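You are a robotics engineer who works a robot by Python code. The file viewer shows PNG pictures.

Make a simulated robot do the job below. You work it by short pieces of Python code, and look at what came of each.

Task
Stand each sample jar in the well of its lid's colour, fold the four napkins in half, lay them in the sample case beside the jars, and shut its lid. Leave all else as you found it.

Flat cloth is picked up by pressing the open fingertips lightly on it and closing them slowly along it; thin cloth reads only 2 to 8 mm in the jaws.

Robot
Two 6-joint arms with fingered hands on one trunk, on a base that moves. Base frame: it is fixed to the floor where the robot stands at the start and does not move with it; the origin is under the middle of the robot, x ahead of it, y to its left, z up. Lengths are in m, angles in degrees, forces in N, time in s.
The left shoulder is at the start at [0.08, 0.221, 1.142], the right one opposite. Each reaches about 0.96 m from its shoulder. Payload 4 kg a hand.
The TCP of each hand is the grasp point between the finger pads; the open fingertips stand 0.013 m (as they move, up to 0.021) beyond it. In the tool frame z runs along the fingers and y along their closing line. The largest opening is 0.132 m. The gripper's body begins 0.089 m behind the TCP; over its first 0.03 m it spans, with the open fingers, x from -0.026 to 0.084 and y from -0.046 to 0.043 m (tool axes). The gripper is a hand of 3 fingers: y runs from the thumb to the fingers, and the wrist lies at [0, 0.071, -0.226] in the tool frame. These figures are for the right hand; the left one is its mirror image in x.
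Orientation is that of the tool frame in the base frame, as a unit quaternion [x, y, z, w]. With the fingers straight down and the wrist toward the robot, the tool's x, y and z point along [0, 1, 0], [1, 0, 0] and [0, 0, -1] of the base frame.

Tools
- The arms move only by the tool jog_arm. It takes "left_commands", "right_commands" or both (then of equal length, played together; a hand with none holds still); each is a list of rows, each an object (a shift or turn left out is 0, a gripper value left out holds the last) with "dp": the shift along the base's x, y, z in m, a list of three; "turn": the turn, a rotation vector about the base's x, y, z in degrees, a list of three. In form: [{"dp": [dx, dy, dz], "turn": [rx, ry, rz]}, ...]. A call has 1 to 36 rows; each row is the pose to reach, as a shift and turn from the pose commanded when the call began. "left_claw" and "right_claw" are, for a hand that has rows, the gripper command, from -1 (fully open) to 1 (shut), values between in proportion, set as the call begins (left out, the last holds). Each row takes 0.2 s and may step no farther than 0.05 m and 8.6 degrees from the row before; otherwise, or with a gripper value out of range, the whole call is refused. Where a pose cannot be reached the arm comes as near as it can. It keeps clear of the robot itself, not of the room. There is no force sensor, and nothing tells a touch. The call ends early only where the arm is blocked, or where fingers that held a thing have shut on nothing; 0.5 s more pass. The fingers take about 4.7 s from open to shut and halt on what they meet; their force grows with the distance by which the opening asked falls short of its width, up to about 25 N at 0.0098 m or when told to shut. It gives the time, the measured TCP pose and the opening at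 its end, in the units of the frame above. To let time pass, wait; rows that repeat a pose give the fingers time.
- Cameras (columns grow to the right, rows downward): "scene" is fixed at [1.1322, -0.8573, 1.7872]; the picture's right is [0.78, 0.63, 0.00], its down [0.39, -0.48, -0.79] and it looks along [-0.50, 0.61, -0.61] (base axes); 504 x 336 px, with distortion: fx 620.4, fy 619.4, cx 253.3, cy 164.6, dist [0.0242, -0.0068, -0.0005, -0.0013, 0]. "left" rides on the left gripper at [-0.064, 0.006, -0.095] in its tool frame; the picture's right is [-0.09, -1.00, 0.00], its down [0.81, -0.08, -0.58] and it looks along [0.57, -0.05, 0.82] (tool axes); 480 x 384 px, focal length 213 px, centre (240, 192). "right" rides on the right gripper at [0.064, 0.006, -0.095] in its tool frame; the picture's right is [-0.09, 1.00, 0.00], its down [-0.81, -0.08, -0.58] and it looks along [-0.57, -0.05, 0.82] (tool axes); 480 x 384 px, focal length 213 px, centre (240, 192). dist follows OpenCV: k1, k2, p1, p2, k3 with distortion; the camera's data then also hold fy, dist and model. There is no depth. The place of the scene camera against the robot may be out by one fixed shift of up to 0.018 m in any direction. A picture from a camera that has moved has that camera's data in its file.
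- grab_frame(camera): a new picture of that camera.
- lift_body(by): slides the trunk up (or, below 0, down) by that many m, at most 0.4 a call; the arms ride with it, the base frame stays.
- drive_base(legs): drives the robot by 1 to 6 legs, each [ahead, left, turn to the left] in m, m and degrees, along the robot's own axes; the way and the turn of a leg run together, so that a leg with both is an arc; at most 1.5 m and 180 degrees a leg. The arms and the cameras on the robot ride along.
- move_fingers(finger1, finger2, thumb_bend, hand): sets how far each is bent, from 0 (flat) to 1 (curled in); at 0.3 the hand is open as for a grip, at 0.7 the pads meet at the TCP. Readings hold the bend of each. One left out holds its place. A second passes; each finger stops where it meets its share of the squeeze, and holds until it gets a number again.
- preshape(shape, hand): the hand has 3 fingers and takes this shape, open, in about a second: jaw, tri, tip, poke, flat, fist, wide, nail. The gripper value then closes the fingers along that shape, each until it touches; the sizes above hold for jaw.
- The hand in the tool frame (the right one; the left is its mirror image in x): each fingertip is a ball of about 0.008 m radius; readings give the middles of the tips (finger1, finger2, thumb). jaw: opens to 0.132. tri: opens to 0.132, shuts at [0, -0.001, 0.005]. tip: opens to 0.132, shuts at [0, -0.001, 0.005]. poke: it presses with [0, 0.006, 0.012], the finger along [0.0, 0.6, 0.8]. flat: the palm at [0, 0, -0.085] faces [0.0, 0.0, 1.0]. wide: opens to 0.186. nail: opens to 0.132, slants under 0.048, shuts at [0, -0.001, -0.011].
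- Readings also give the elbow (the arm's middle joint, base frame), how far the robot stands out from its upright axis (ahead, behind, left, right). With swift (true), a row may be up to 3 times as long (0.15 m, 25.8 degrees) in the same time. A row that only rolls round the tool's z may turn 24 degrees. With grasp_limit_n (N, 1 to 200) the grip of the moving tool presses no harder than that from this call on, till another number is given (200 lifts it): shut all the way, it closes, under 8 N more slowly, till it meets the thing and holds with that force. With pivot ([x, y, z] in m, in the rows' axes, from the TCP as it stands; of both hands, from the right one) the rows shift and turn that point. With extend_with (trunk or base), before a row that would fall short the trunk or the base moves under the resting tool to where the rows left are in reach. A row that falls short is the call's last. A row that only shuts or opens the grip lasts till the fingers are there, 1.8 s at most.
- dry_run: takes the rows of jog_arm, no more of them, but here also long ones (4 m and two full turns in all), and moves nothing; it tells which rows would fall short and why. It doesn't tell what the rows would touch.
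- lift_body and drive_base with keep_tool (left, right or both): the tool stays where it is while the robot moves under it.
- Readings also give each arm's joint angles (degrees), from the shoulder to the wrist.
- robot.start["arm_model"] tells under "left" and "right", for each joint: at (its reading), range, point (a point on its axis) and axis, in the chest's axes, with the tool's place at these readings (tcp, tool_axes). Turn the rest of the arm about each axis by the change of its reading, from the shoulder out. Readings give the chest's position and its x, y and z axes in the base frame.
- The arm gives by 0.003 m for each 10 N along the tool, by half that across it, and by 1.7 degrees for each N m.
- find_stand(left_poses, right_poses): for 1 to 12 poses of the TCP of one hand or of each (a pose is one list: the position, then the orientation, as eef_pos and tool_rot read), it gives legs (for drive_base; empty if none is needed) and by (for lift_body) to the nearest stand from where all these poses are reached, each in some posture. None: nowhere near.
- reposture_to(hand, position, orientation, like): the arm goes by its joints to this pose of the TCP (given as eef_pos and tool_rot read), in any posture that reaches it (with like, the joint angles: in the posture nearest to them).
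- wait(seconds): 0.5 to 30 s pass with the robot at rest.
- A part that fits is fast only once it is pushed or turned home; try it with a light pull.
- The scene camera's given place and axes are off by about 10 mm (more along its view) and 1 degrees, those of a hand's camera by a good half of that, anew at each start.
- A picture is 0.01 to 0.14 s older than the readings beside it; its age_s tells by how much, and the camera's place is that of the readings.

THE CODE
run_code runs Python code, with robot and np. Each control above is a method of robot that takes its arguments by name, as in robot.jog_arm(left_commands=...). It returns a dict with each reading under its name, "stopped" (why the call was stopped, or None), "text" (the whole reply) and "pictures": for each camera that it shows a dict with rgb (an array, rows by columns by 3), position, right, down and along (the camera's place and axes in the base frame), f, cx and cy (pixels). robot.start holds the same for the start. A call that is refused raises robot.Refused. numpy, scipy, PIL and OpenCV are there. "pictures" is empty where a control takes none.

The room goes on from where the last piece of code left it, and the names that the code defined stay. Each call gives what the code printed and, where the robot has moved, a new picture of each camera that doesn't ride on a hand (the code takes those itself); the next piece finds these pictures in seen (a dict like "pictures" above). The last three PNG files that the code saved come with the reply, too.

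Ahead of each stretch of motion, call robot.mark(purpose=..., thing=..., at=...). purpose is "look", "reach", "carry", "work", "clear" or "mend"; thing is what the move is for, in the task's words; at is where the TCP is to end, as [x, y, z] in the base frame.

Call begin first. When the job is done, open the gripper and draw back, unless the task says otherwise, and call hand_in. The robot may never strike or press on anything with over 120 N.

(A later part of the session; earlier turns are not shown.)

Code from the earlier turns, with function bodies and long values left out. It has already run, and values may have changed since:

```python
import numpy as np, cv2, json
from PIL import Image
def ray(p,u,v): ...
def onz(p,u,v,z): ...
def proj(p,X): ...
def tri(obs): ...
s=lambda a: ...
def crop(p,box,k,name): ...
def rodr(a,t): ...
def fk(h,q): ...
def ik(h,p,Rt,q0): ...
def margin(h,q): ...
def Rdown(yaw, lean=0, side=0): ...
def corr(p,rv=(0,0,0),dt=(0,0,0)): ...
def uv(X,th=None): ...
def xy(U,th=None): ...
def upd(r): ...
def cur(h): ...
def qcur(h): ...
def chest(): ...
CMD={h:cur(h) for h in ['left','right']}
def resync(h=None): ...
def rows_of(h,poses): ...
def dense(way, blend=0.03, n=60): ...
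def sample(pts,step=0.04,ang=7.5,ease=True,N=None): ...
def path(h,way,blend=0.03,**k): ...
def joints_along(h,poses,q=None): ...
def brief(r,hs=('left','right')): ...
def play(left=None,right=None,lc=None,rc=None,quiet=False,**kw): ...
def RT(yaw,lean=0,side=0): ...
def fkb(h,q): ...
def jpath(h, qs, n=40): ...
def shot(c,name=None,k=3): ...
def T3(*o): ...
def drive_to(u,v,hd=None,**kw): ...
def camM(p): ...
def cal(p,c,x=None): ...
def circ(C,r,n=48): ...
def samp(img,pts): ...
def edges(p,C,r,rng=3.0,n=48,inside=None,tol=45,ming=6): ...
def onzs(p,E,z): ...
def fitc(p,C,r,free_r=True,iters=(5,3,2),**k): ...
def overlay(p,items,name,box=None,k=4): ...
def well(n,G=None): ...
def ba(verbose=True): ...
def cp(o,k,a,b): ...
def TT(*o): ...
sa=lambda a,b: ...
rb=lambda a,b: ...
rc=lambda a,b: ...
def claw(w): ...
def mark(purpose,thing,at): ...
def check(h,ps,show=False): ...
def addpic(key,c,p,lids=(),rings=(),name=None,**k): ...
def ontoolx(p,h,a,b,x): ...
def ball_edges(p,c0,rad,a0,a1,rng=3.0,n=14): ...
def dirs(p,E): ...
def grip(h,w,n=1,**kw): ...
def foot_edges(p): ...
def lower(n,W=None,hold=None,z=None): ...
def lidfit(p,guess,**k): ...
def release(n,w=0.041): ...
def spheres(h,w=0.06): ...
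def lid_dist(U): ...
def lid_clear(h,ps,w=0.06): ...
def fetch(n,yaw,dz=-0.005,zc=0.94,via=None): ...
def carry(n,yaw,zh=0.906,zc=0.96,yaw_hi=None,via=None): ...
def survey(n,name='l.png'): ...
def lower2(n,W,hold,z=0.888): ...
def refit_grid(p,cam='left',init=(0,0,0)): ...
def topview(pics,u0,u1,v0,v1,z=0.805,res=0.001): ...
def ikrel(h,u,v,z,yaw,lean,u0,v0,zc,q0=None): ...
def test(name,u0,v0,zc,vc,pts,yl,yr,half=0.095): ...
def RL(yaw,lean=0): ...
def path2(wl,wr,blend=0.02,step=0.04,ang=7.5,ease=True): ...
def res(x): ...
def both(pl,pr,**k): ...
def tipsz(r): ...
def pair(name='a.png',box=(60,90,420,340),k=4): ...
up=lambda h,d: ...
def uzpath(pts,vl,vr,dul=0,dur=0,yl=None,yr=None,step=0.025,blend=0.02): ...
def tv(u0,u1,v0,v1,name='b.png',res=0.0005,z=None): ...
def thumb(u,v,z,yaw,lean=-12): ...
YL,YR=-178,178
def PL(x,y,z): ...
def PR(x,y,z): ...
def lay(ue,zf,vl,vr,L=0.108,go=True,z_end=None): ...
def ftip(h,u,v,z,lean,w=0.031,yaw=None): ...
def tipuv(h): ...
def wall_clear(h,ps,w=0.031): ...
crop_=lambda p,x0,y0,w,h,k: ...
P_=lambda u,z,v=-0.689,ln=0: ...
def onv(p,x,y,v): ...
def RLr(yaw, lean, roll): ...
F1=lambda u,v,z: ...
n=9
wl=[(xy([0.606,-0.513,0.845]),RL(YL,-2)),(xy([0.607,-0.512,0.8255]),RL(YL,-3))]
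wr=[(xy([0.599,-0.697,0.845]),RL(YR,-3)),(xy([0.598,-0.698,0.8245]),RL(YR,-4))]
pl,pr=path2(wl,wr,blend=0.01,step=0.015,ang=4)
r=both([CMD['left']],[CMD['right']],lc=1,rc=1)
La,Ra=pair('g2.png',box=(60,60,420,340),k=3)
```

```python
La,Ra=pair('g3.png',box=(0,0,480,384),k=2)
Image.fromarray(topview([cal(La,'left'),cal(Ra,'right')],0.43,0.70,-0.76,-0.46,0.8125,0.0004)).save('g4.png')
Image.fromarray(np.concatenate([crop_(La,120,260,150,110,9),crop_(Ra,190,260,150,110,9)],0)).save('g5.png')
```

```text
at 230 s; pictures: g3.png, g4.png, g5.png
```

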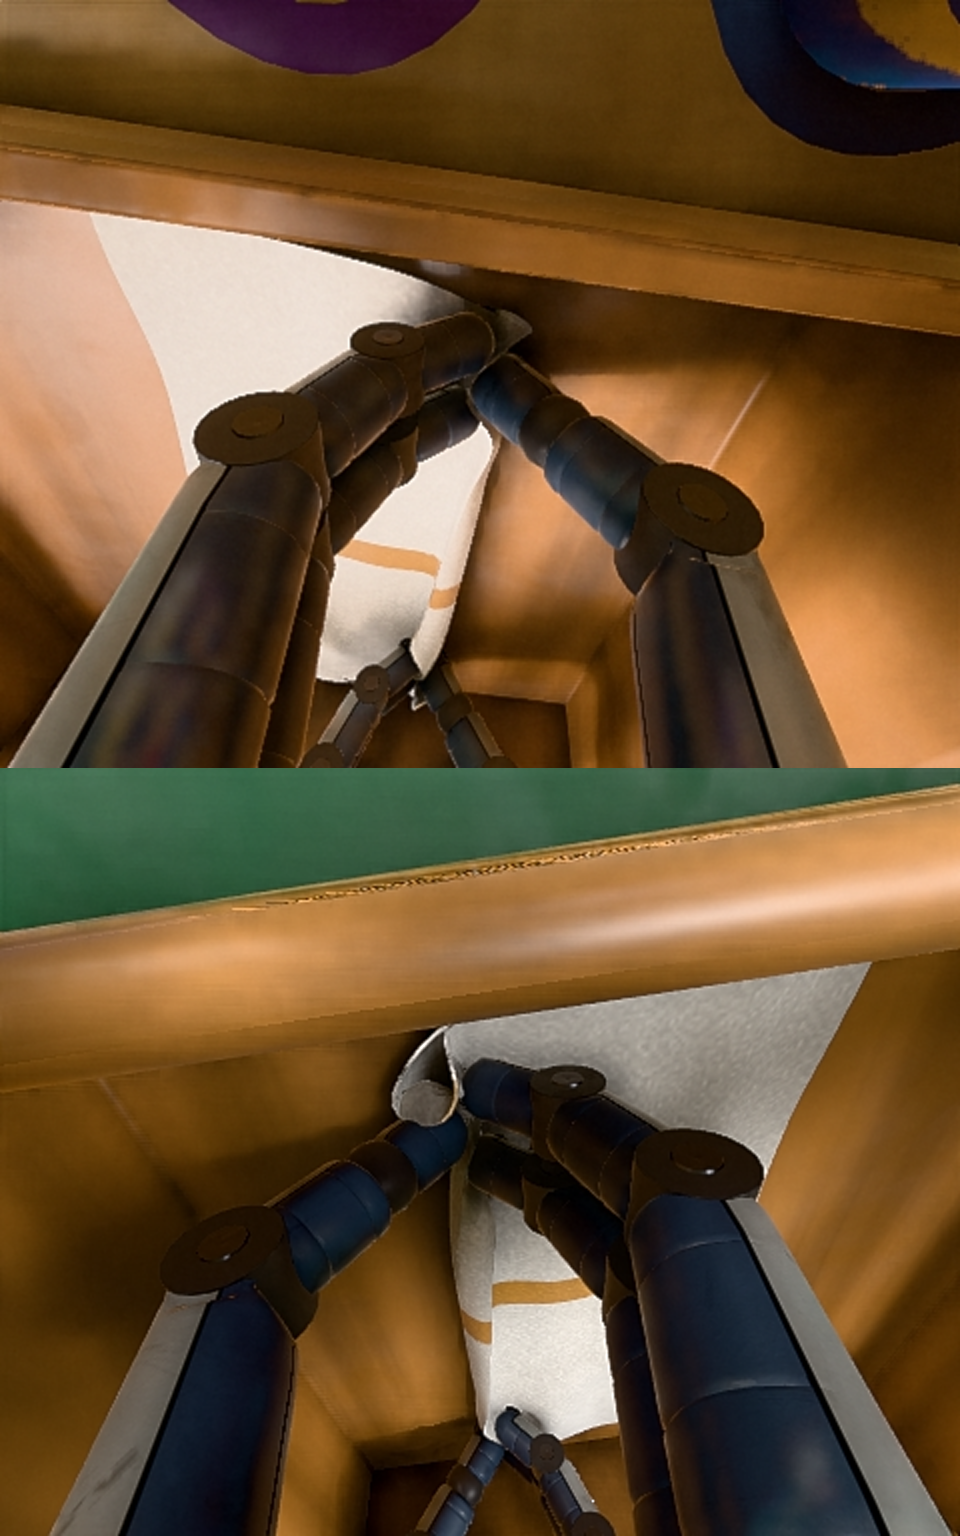

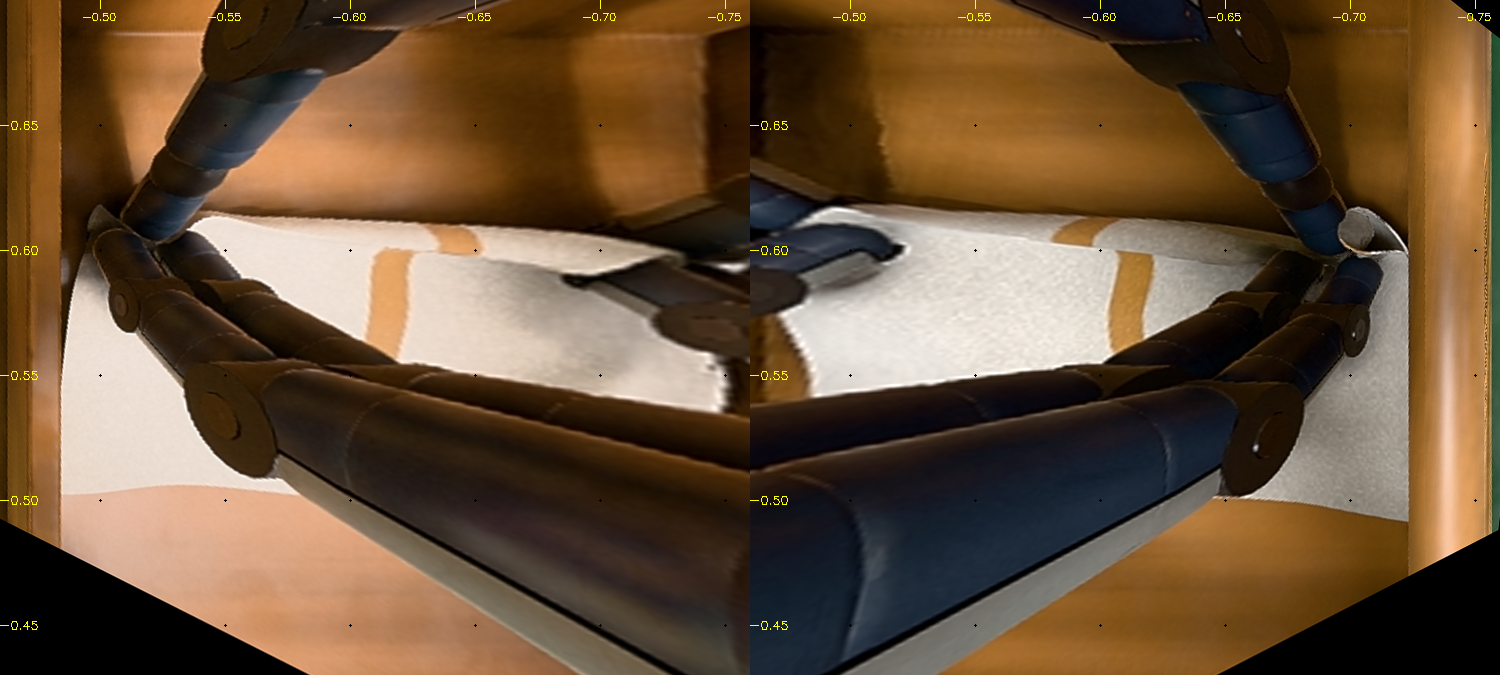

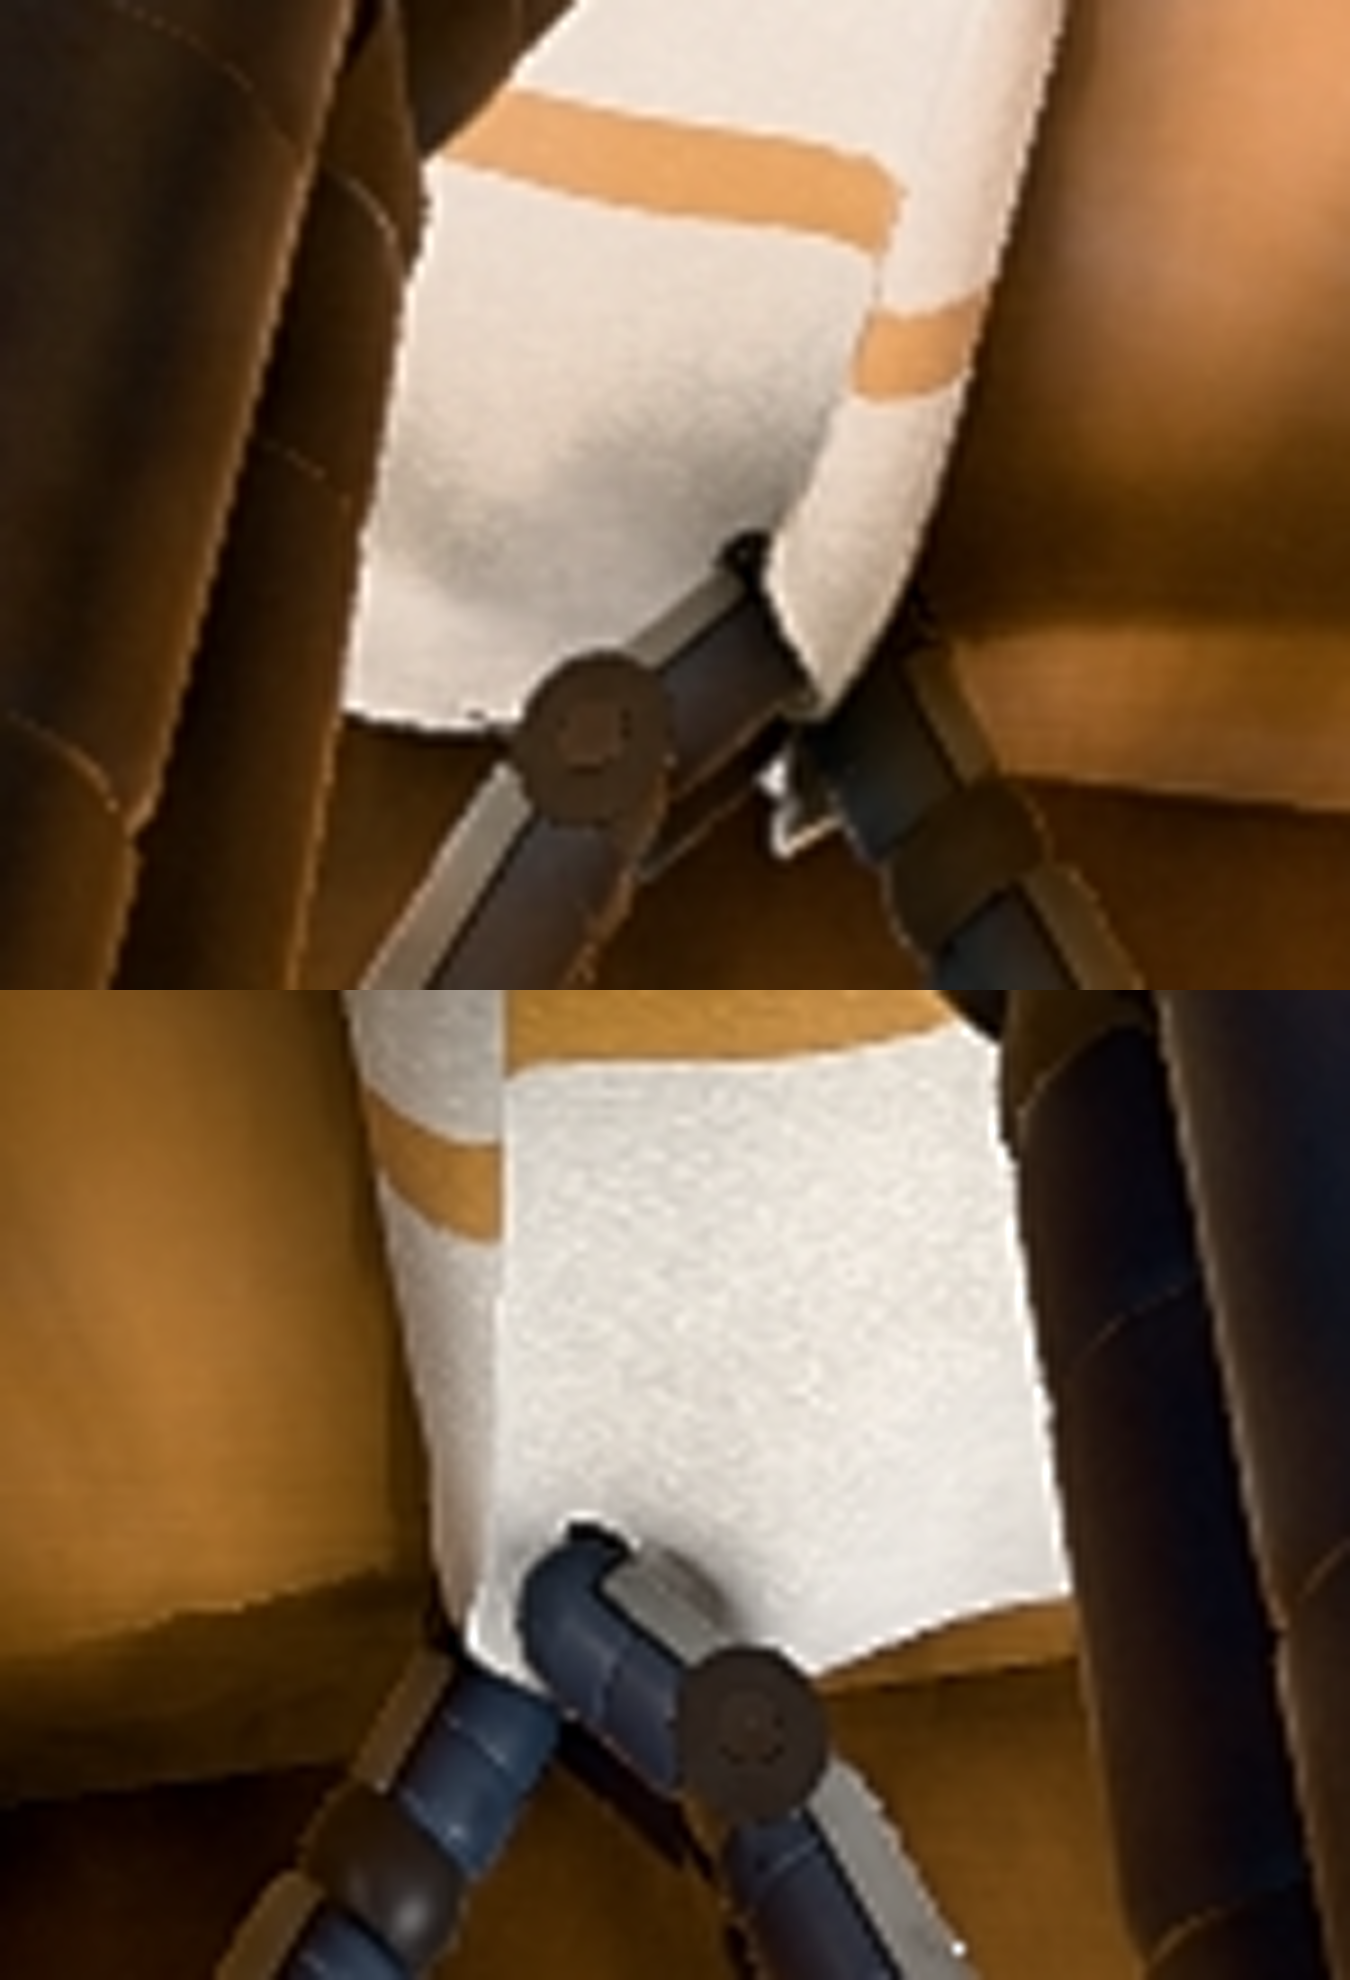

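```python
mark('mend','white napkin',xy([0.585,-0.698,0.875]))
wl=[(xy([0.605,-0.512,0.84]),RL(YL,-3)),(xy([0.590,-0.512,0.875]),RL(YL,-1))]
wr=[(xy([0.598,-0.698,0.84]),RL(YR,-4)),(xy([0.588,-0.698,0.875]),RL(YR,-1))]
pl,pr=path2(wl,wr,blend=0.01,step=0.012,ang=4)
r=both(pl,pr);tipsz(r)
La,Ra=pair('g6.png',box=(0,0,480,384),k=2)
Image.fromarray(topview([cal(La,'left'),cal(Ra,'right')],0.43,0.70,-0.76,-0.46,0.8125,0.0004)).save('g7.png')
```

```text
t 231.8 stopped None base [0.2249, -0.5571, 19.2] chest [0.2261, -0.5566, 1.382]
  left uv [ 0.5898 -0.5113  0.8745] w 0.0 q [-17.7, 10.1, 0.0, 100.2, -12.7, -73.3, -160.9] err [-0.0004  0.0006 -0.0005] 0.3
  right uv [ 0.5876 -0.6977  0.8737] w 0.0 q [-17.1, 9.7, 0.0, 100.6, -12.5, -73.3, -161.6] err [-0.0005  0.0002 -0.0013] 0.2
   left cmd z 0.8750 meas z 0.8745 w 0.0 bend [0.71, 0.71, 0.7] tips [[-0.0114, 0.0057, 0.0057], [0.0118, 0.0062, 0.0055], [-0.0002, -0.0064, 0.0047]]
   right cmd z 0.8750 meas z 0.8737 w 0.0 bend [0.71, 0.71, 0.7] tips [[0.0119, 0.0054, 0.0049], [-0.0119, 0.0049, 0.0065], [0.0004, -0.0072, 0.0049]]
at 232 s; pictures: scene, g6.png, g7.png
```

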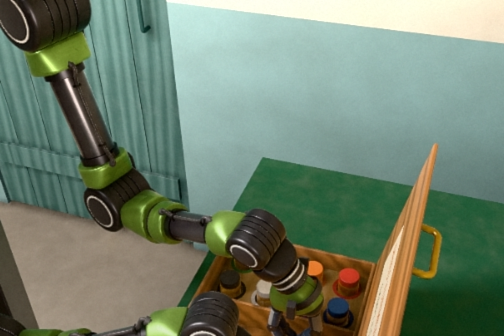

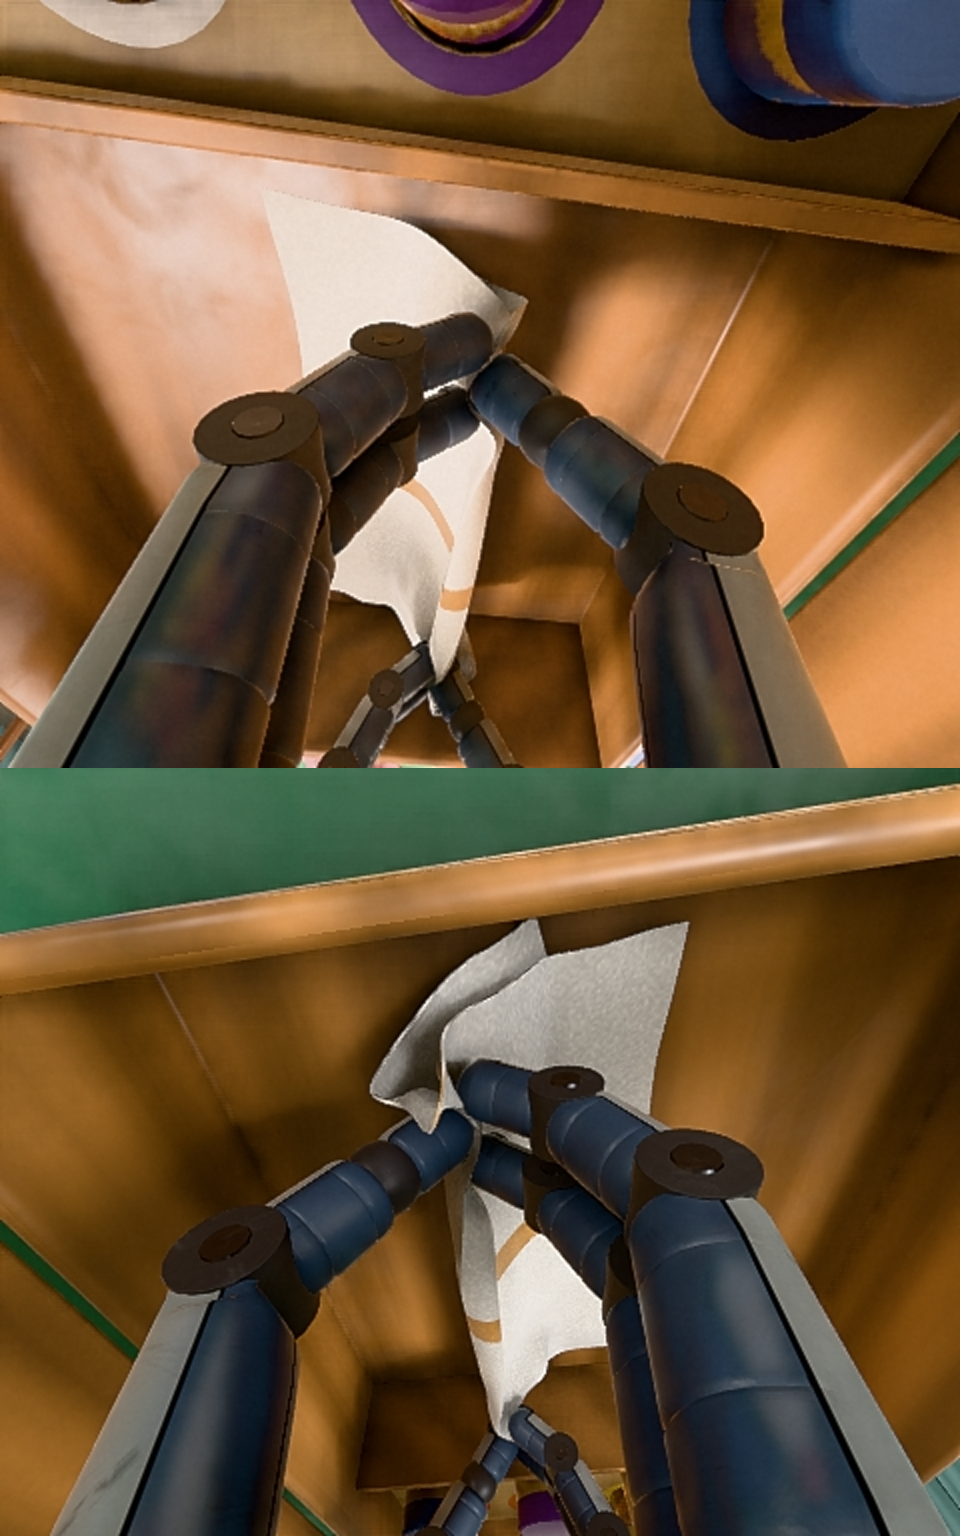

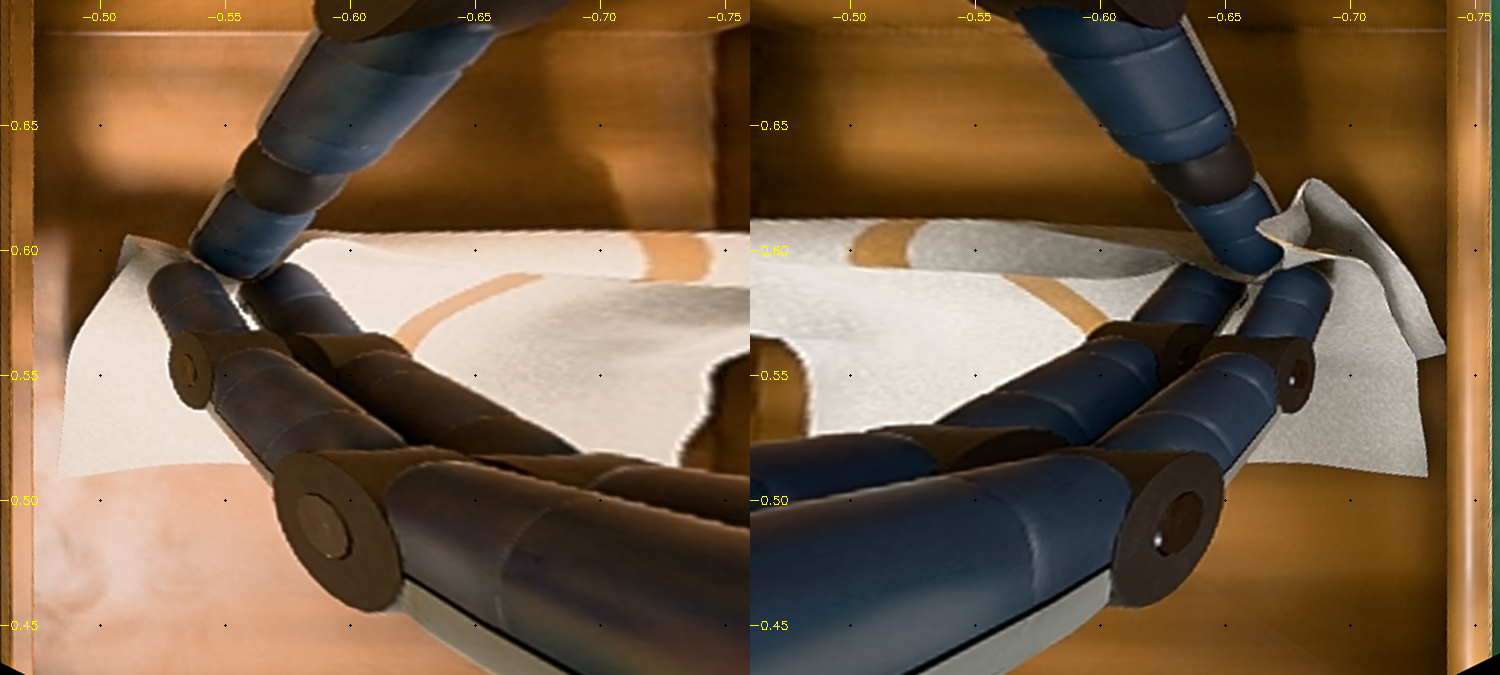

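```python
mark('mend','white napkin',xy([0.565,-0.698,0.955]))
wl=[(xy([0.565,-0.511,0.925]),RL(YL,0)),(xy([0.565,-0.511,0.955]),RL(YL,0))]
wr=[(xy([0.565,-0.699,0.925]),RL(YR,0)),(xy([0.565,-0.699,0.955]),RL(YR,0))]
pl,pr=path2(wl,wr,blend=0.015,step=0.02,ang=4)
check('left',pl);check('right',pr)
r=both(pl,pr);tipsz(r)
La,Ra=pair('g8.png',box=(0,0,480,384),k=2)
Image.fromarray(np.concatenate([crop_(La,170,60,130,170,6),crop_(Ra,170,60,130,170,6)],1)).save('g9.png')
Image.fromarray(np.concatenate([crop_(La,170,220,110,150,7),crop_(Ra,200,220,110,150,7)],1)).save('h1.png')
```

```text
left rows 6 ik err 0.0000 margin 9 last q [ -19.   11.    0.  113.  -13.  -86. -163.] elbow zmin 1.018
right rows 6 ik err 0.0000 margin 8 last q [ -18.   11.    0.  113.  -13.  -86. -164.] elbow zmin 1.017
t 233.5 stopped None base [0.2249, -0.5571, 19.2] chest [0.2261, -0.5567, 1.382]
  left uv [ 0.5652 -0.511   0.9548] w 0.0 q [-18.8, 10.4, 0.0, 113.9, -13.2, -86.0, -162.8] err [ 0.0002  0.0001 -0.0002] 0.2
  right uv [ 0.564  -0.6987  0.9541] w 0.0 q [-17.9, 10.2, 0.0, 114.1, -12.3, -86.3, -163.7] err [-0.001   0.     -0.0009] 0.4
   left cmd z 0.9550 meas z 0.9548 w 0.0 bend [0.71, 0.71, 0.7] tips [[-0.0114, 0.0057, 0.0057], [0.0118, 0.0062, 0.0055], [-0.0002, -0.0064, 0.0047]]
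   right cmd z 0.9550 meas z 0.9541 w 0.0 bend [0.71, 0.71, 0.7] tips [[0.0119, 0.0054, 0.0049], [-0.0119, 0.0049, 0.0065], [0.0004, -0.0072, 0.0049]]
at 234 s; pictures: scene, g8.png, g9.png, h1.png
```

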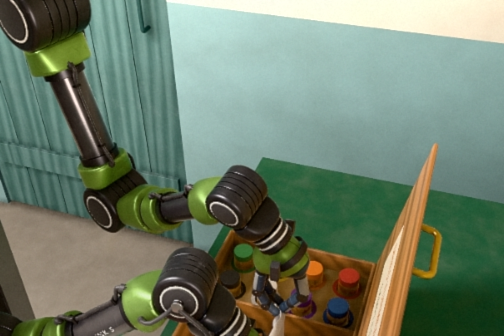

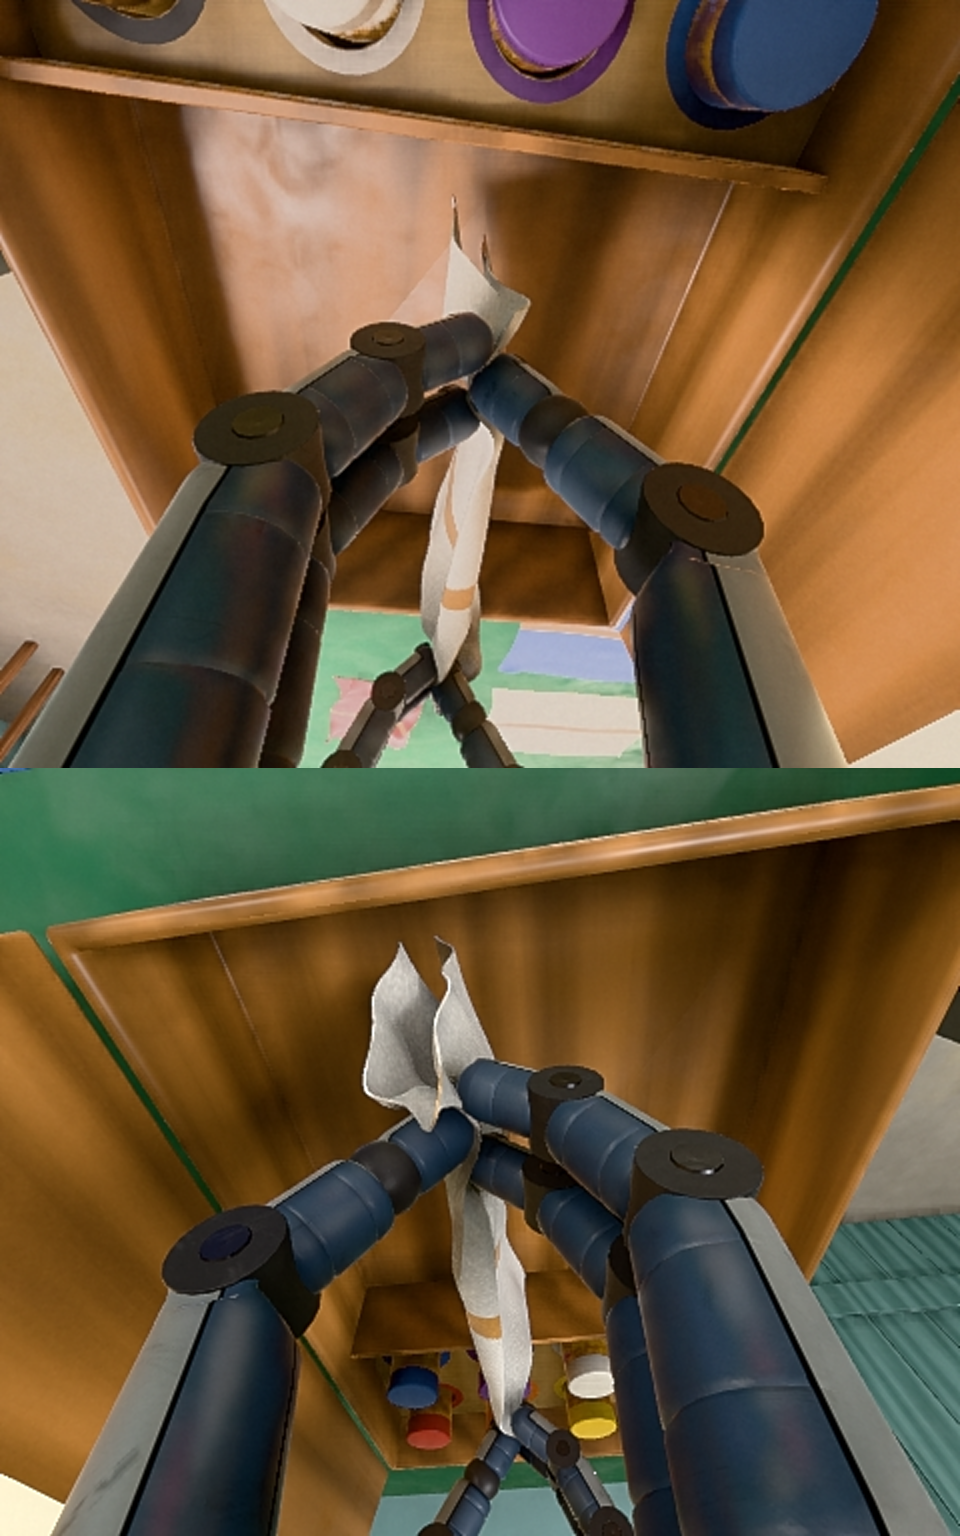

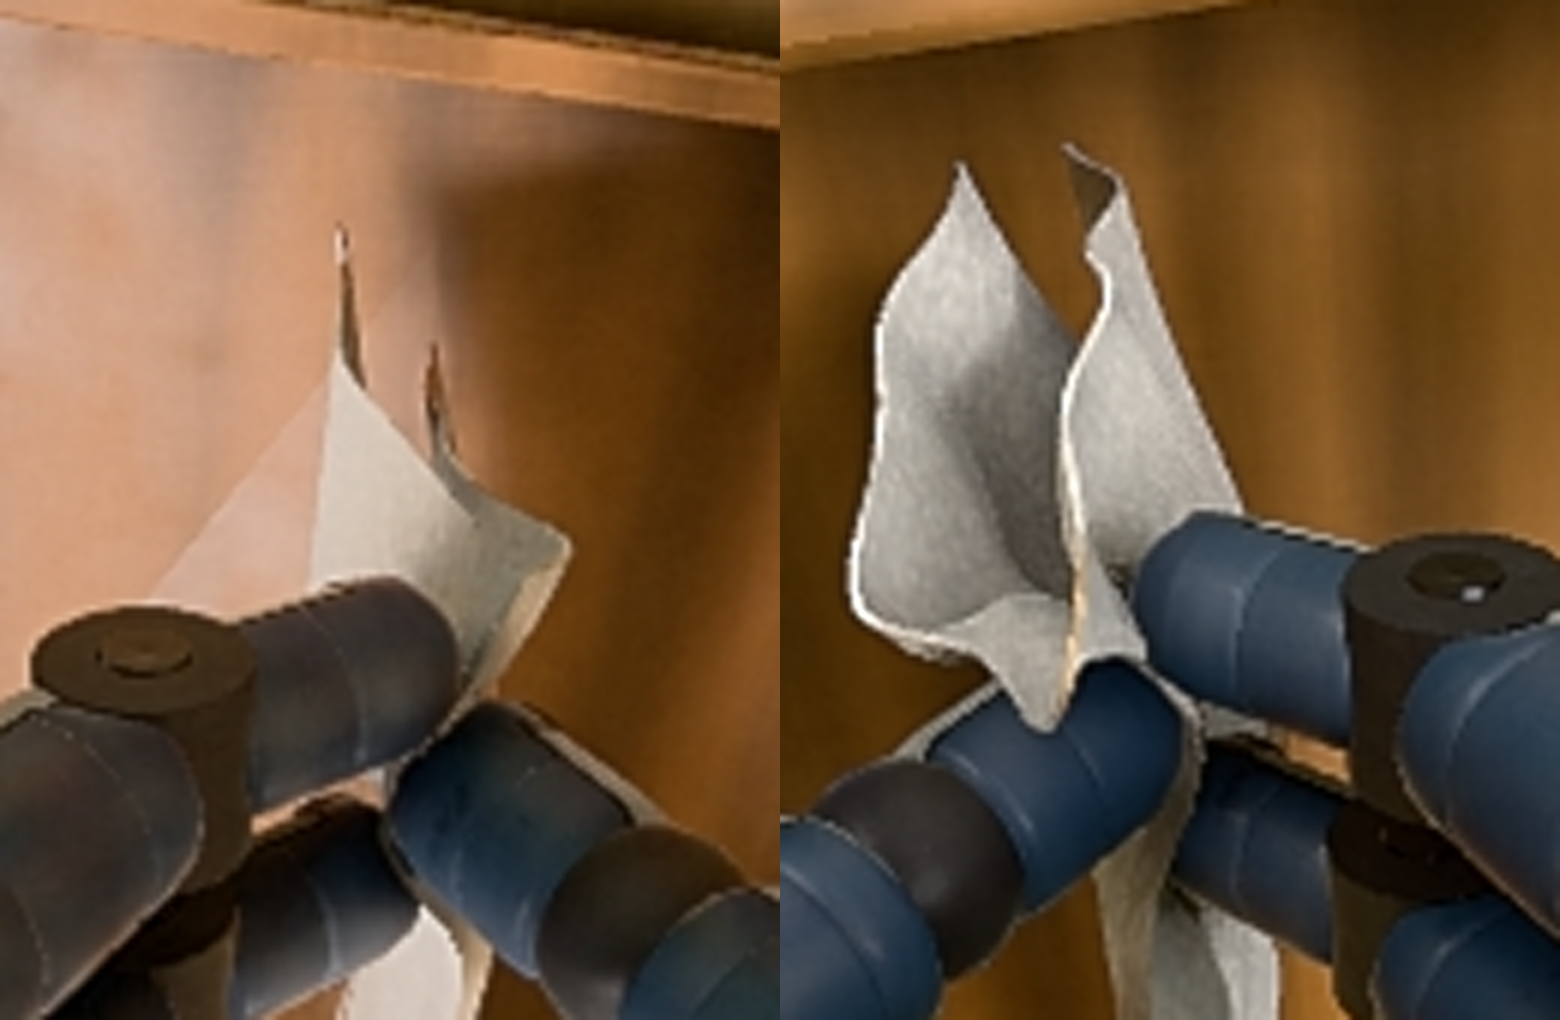

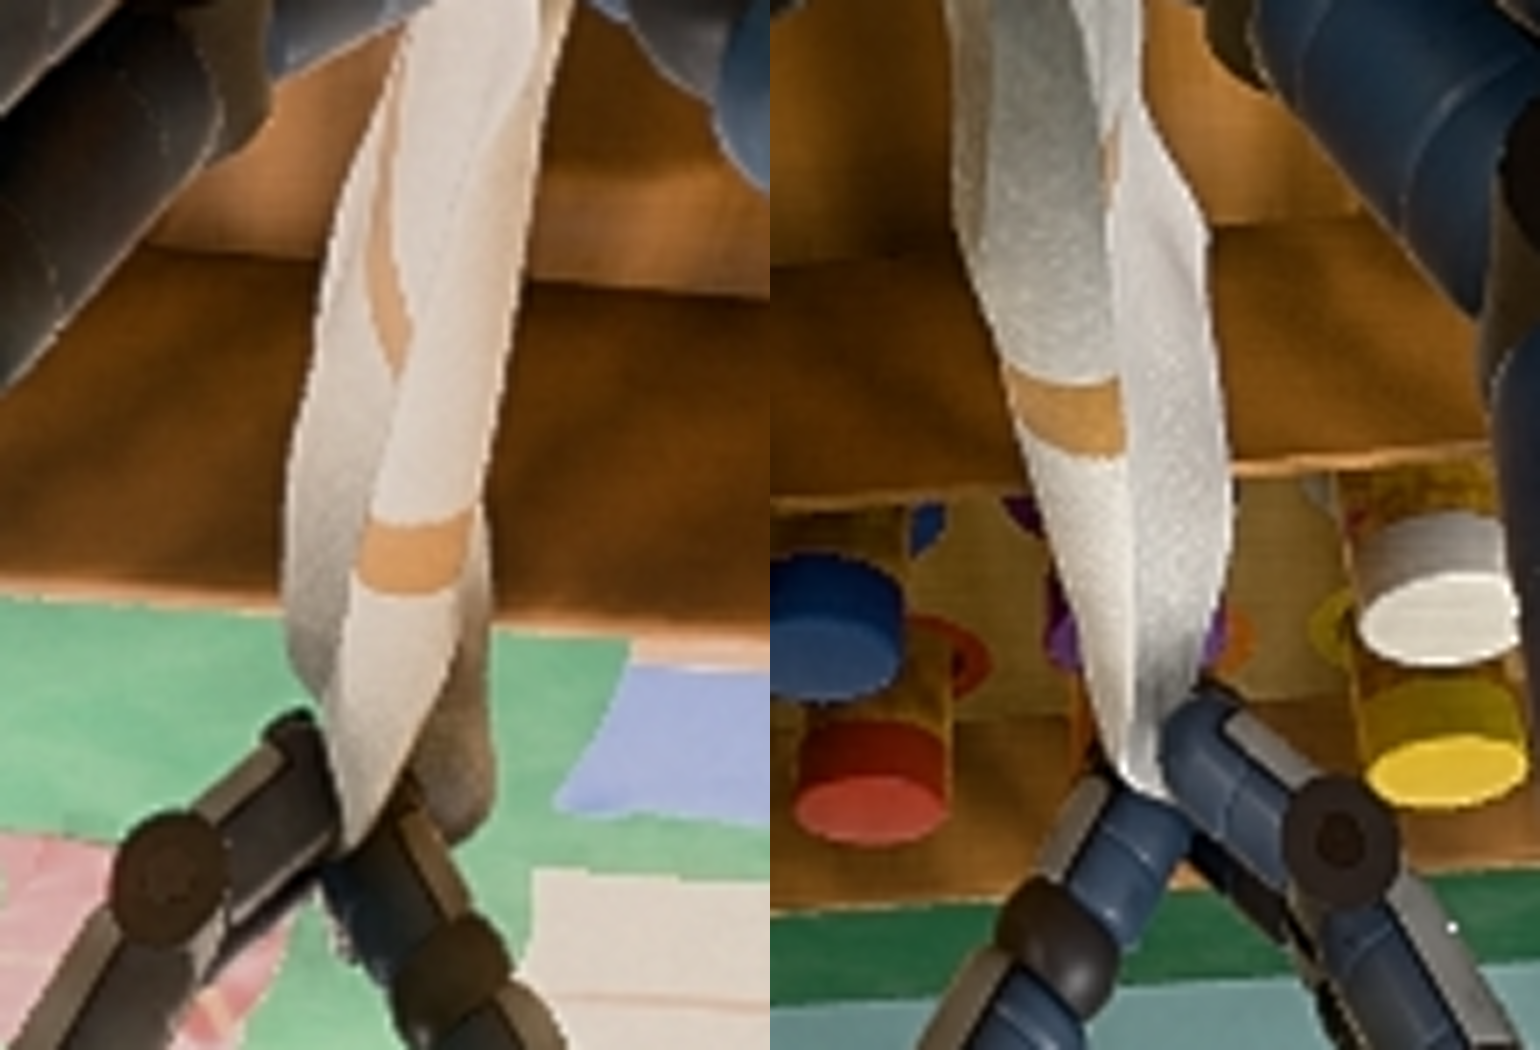

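```python
def layback(ue,zf,vl,vr,L=0.11,ze=None,ln=22,pre=None,go=True,zs=None):
    ua=ue+0.117;zt=zf+L+0.005
    ze=zf+0.0195 if ze is None else ze
    pts=(pre or [])+[(ua,zt+0.012,6),(ua-0.032,zt-0.012,11),(ue+0.012,ze+0.005,ln),(ue,ze,ln)]
    pl,pr=uzpath(pts,vl,vr,step=0.016,blend=0.012)
    print('lid',round(lid_clear('left',pl,0.0),4),round(lid_clear('right',pr,0.0),4),wall_clear('left',pl,0.03),wall_clear('right',pr,0.03))
    if go: return both(pl,pr)
mark('carry','white napkin',xy([0.487,-0.699,0.832]))
r=layback(0.487,0.8125,-0.512,-0.699,go=False)
```

```text
left rows 14 ik err 0.0000 margin 9 last q [ -30.  -17.    0.  114.  -40.  -46. -133.] elbow zmin 1.005
right rows 14 ik err 0.0000 margin 8 last q [ -28.  -18.    0.  114.  -38.  -45. -135.] elbow zmin 1.005
lid 0.0731 0.0731 {'back': np.float64(0.0688), 'front': np.float64(0.0135), 'right': np.float64(0.2019), 'div': np.float64(0.0226), 'jars': np.float64(0.0095)} {'back': np.float64(0.0688), 'front': np.float64(0.0135), 'right': np.float64(0.0033), 'div': np.float64(0.2065), 'jars': np.float64(0.2184)}
at 234 s; pictures: none, as the robot has not moved
```

```python
r=layback(0.487,0.8125,-0.512,-0.699);print(tipuv('left'),tipuv('right'))
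La,Ra=pair('h2.png',box=(0,0,480,384),k=2)
Image.fromarray(topview([cal(La,'left'),cal(Ra,'right')],0.43,0.70,-0.76,-0.46,0.8135,0.0004)).save('h3.png')
```

```text
left rows 14 ik err 0.0000 margin 9 last q [ -30.  -17.    0.  114.  -40.  -46. -133.] elbow zmin 1.005
right rows 14 ik err 0.0000 margin 8 last q [ -28.  -18.    0.  114.  -38.  -45. -135.] elbow zmin 1.005
lid 0.0731 0.0731 {'back': np.float64(0.0688), 'front': np.float64(0.0135), 'right': np.float64(0.2019), 'div': np.float64(0.0226), 'jars': np.float64(0.0095)} {'back': np.float64(0.0688), 'front': np.float64(0.0135), 'right': np.float64(0.0033), 'div': np.float64(0.2065), 'jars': np.float64(0.2184)}
t 237.7 stopped None base [0.2249, -0.5571, 19.2] chest [0.2244, -0.5572, 1.382]
  left uv [ 0.4872 -0.5114  0.8325] w 0.0 q [-29.9, -17.6, 0.0, 114.3, -39.6, -45.9, -133.4] err [0.     0.0007 0.0005] 0.2
  right uv [ 0.4869 -0.6983  0.8319] w 0.0 q [-28.4, -18.1, 0.0, 114.6, -38.0, -44.7, -135.2] err [-0.0003  0.0006 -0.0001] 0.3
[[ 0.4841 -0.4995  0.8243]
 [ 0.4839 -0.5234  0.8252]
 [ 0.4944 -0.5114  0.8321]] [[ 0.4834 -0.71    0.8252]
 [ 0.4852 -0.6862  0.8242]
 [ 0.4954 -0.6989  0.83  ]]
at 238 s; pictures: scene, h2.png, h3.png
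```

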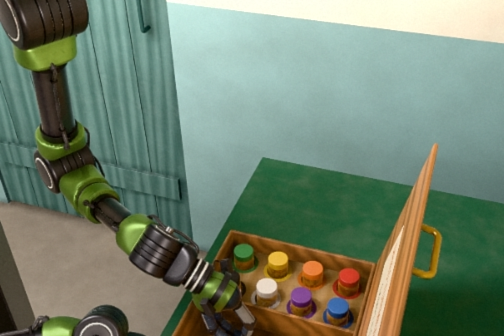

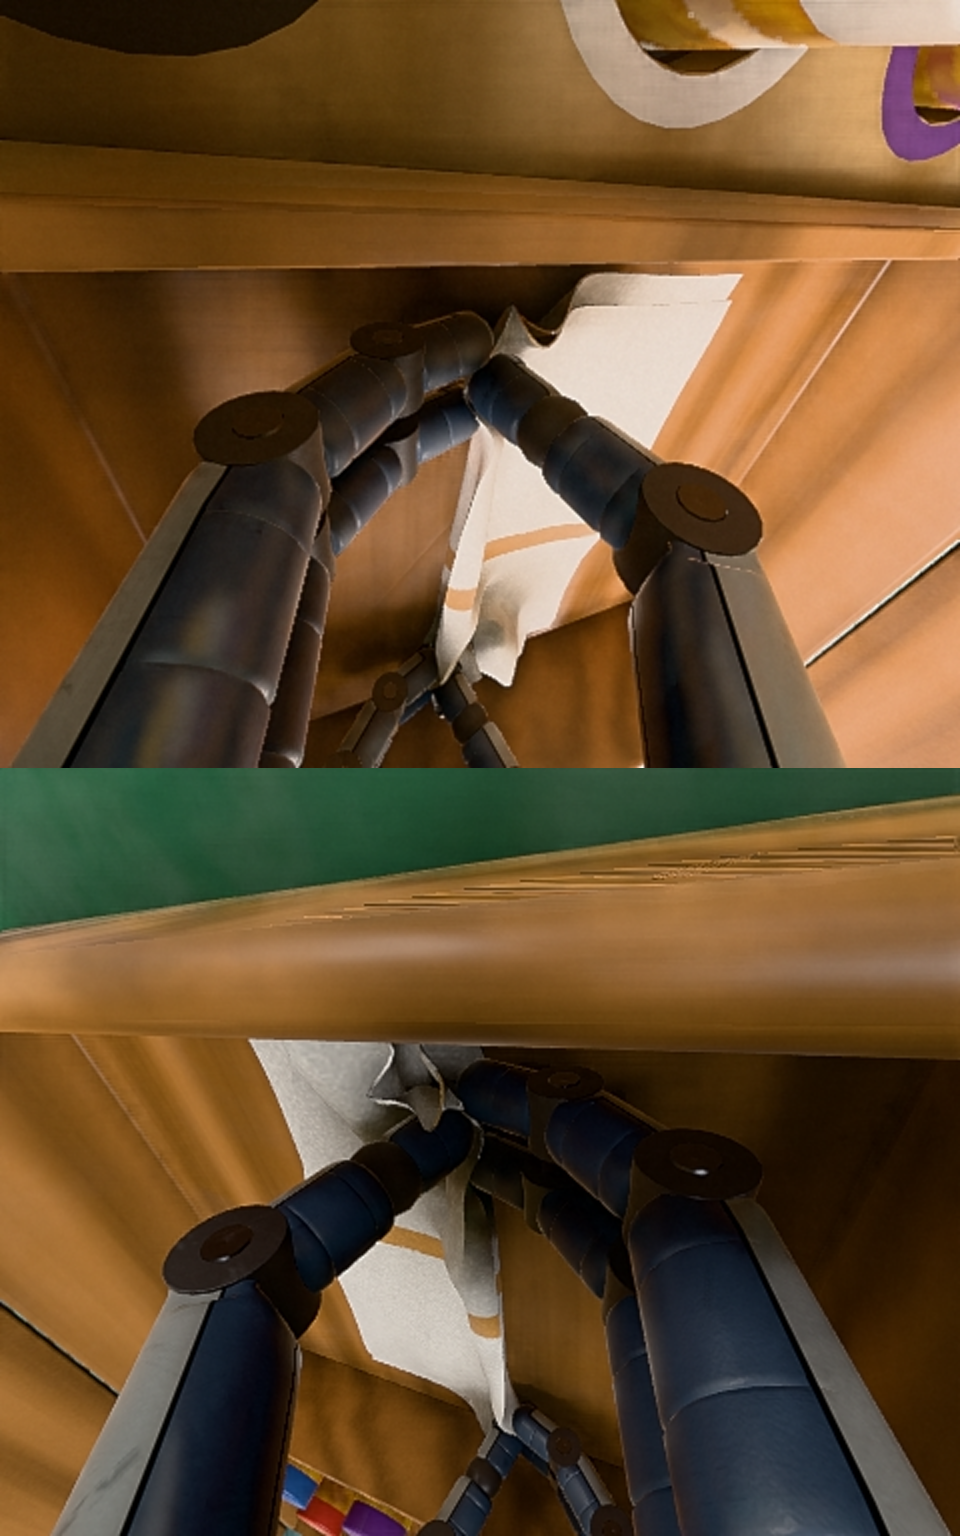

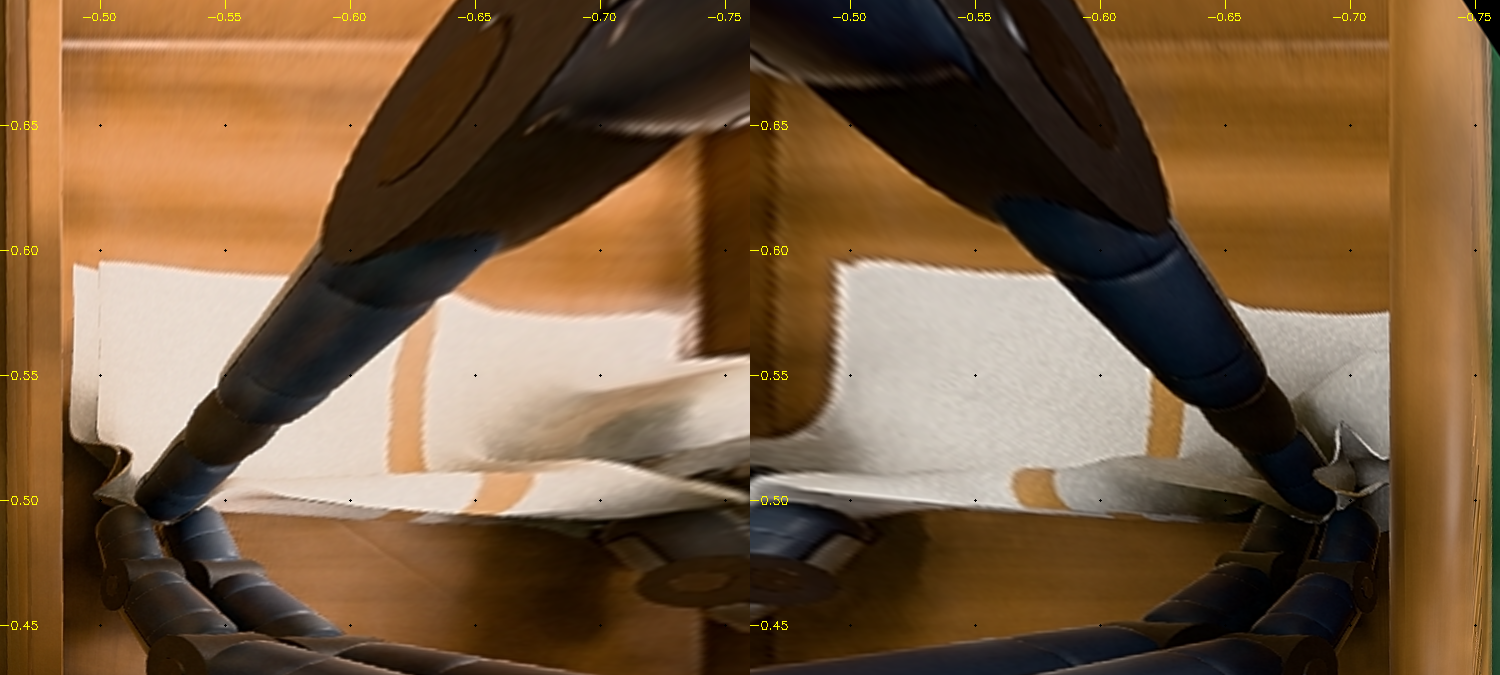

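```python
mark('clear','white napkin',xy([0.50,-0.693,0.885]))
r=both([CMD['left']],[CMD['right']],lc=claw(0.032),rc=claw(0.032),quiet=True);print(r['stopped'],tipuv('left'),tipuv('right'))
pl,pr=uzpath([(0.487,0.85,20),(0.51,0.885,10)],[-0.512,-0.517],[-0.699,-0.690],step=0.02,blend=0.01)
r=both(pl,pr)
La,Ra=pair('h4.png',box=(0,0,480,384),k=2)
Image.fromarray(topview([cal(La,'left'),cal(Ra,'right')],0.43,0.70,-0.76,-0.46,0.8135,0.0004)).save('h5.png')
Image.fromarray(np.concatenate([crop_(La,150,240,150,110,9),crop_(Ra,120,60,150,110,9)],0)).save('h6.png')
```

```text
None [[ 0.4656 -0.4996  0.8191]
 [ 0.4669 -0.5229  0.819 ]
 [ 0.5119 -0.5094  0.8373]] [[ 0.4657 -0.7104  0.8173]
 [ 0.4664 -0.6867  0.8179]
 [ 0.5112 -0.6999  0.8367]]
left rows 5 ik err 0.0000 margin 20 last q [ -25.   -6.    0.  118.  -22.  -66. -152.] elbow zmin 1.005
right rows 5 ik err 0.0000 margin 19 last q [ -24.   -6.    0.  118.  -21.  -66. -153.] elbow zmin 1.005
t 240.4 stopped None base [0.2249, -0.5571, 19.2] chest [0.225, -0.557, 1.3819]
  left uv [ 0.5102 -0.5161  0.8853] w 0.0335 q [-25.1, -6.8, 0.0, 118.3, -22.3, -66.3, -152.2] err [-0.0001  0.0009  0.0003] 0.1
  right uv [ 0.5091 -0.69    0.8842] w 0.0322 q [-24.5, -7.2, 0.0, 118.5, -21.5, -65.7, -153.0] err [-0.0009 -0.0003 -0.0008] 0.2
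at 240 s; pictures: scene, h4.png, h5.png, h6.png
```

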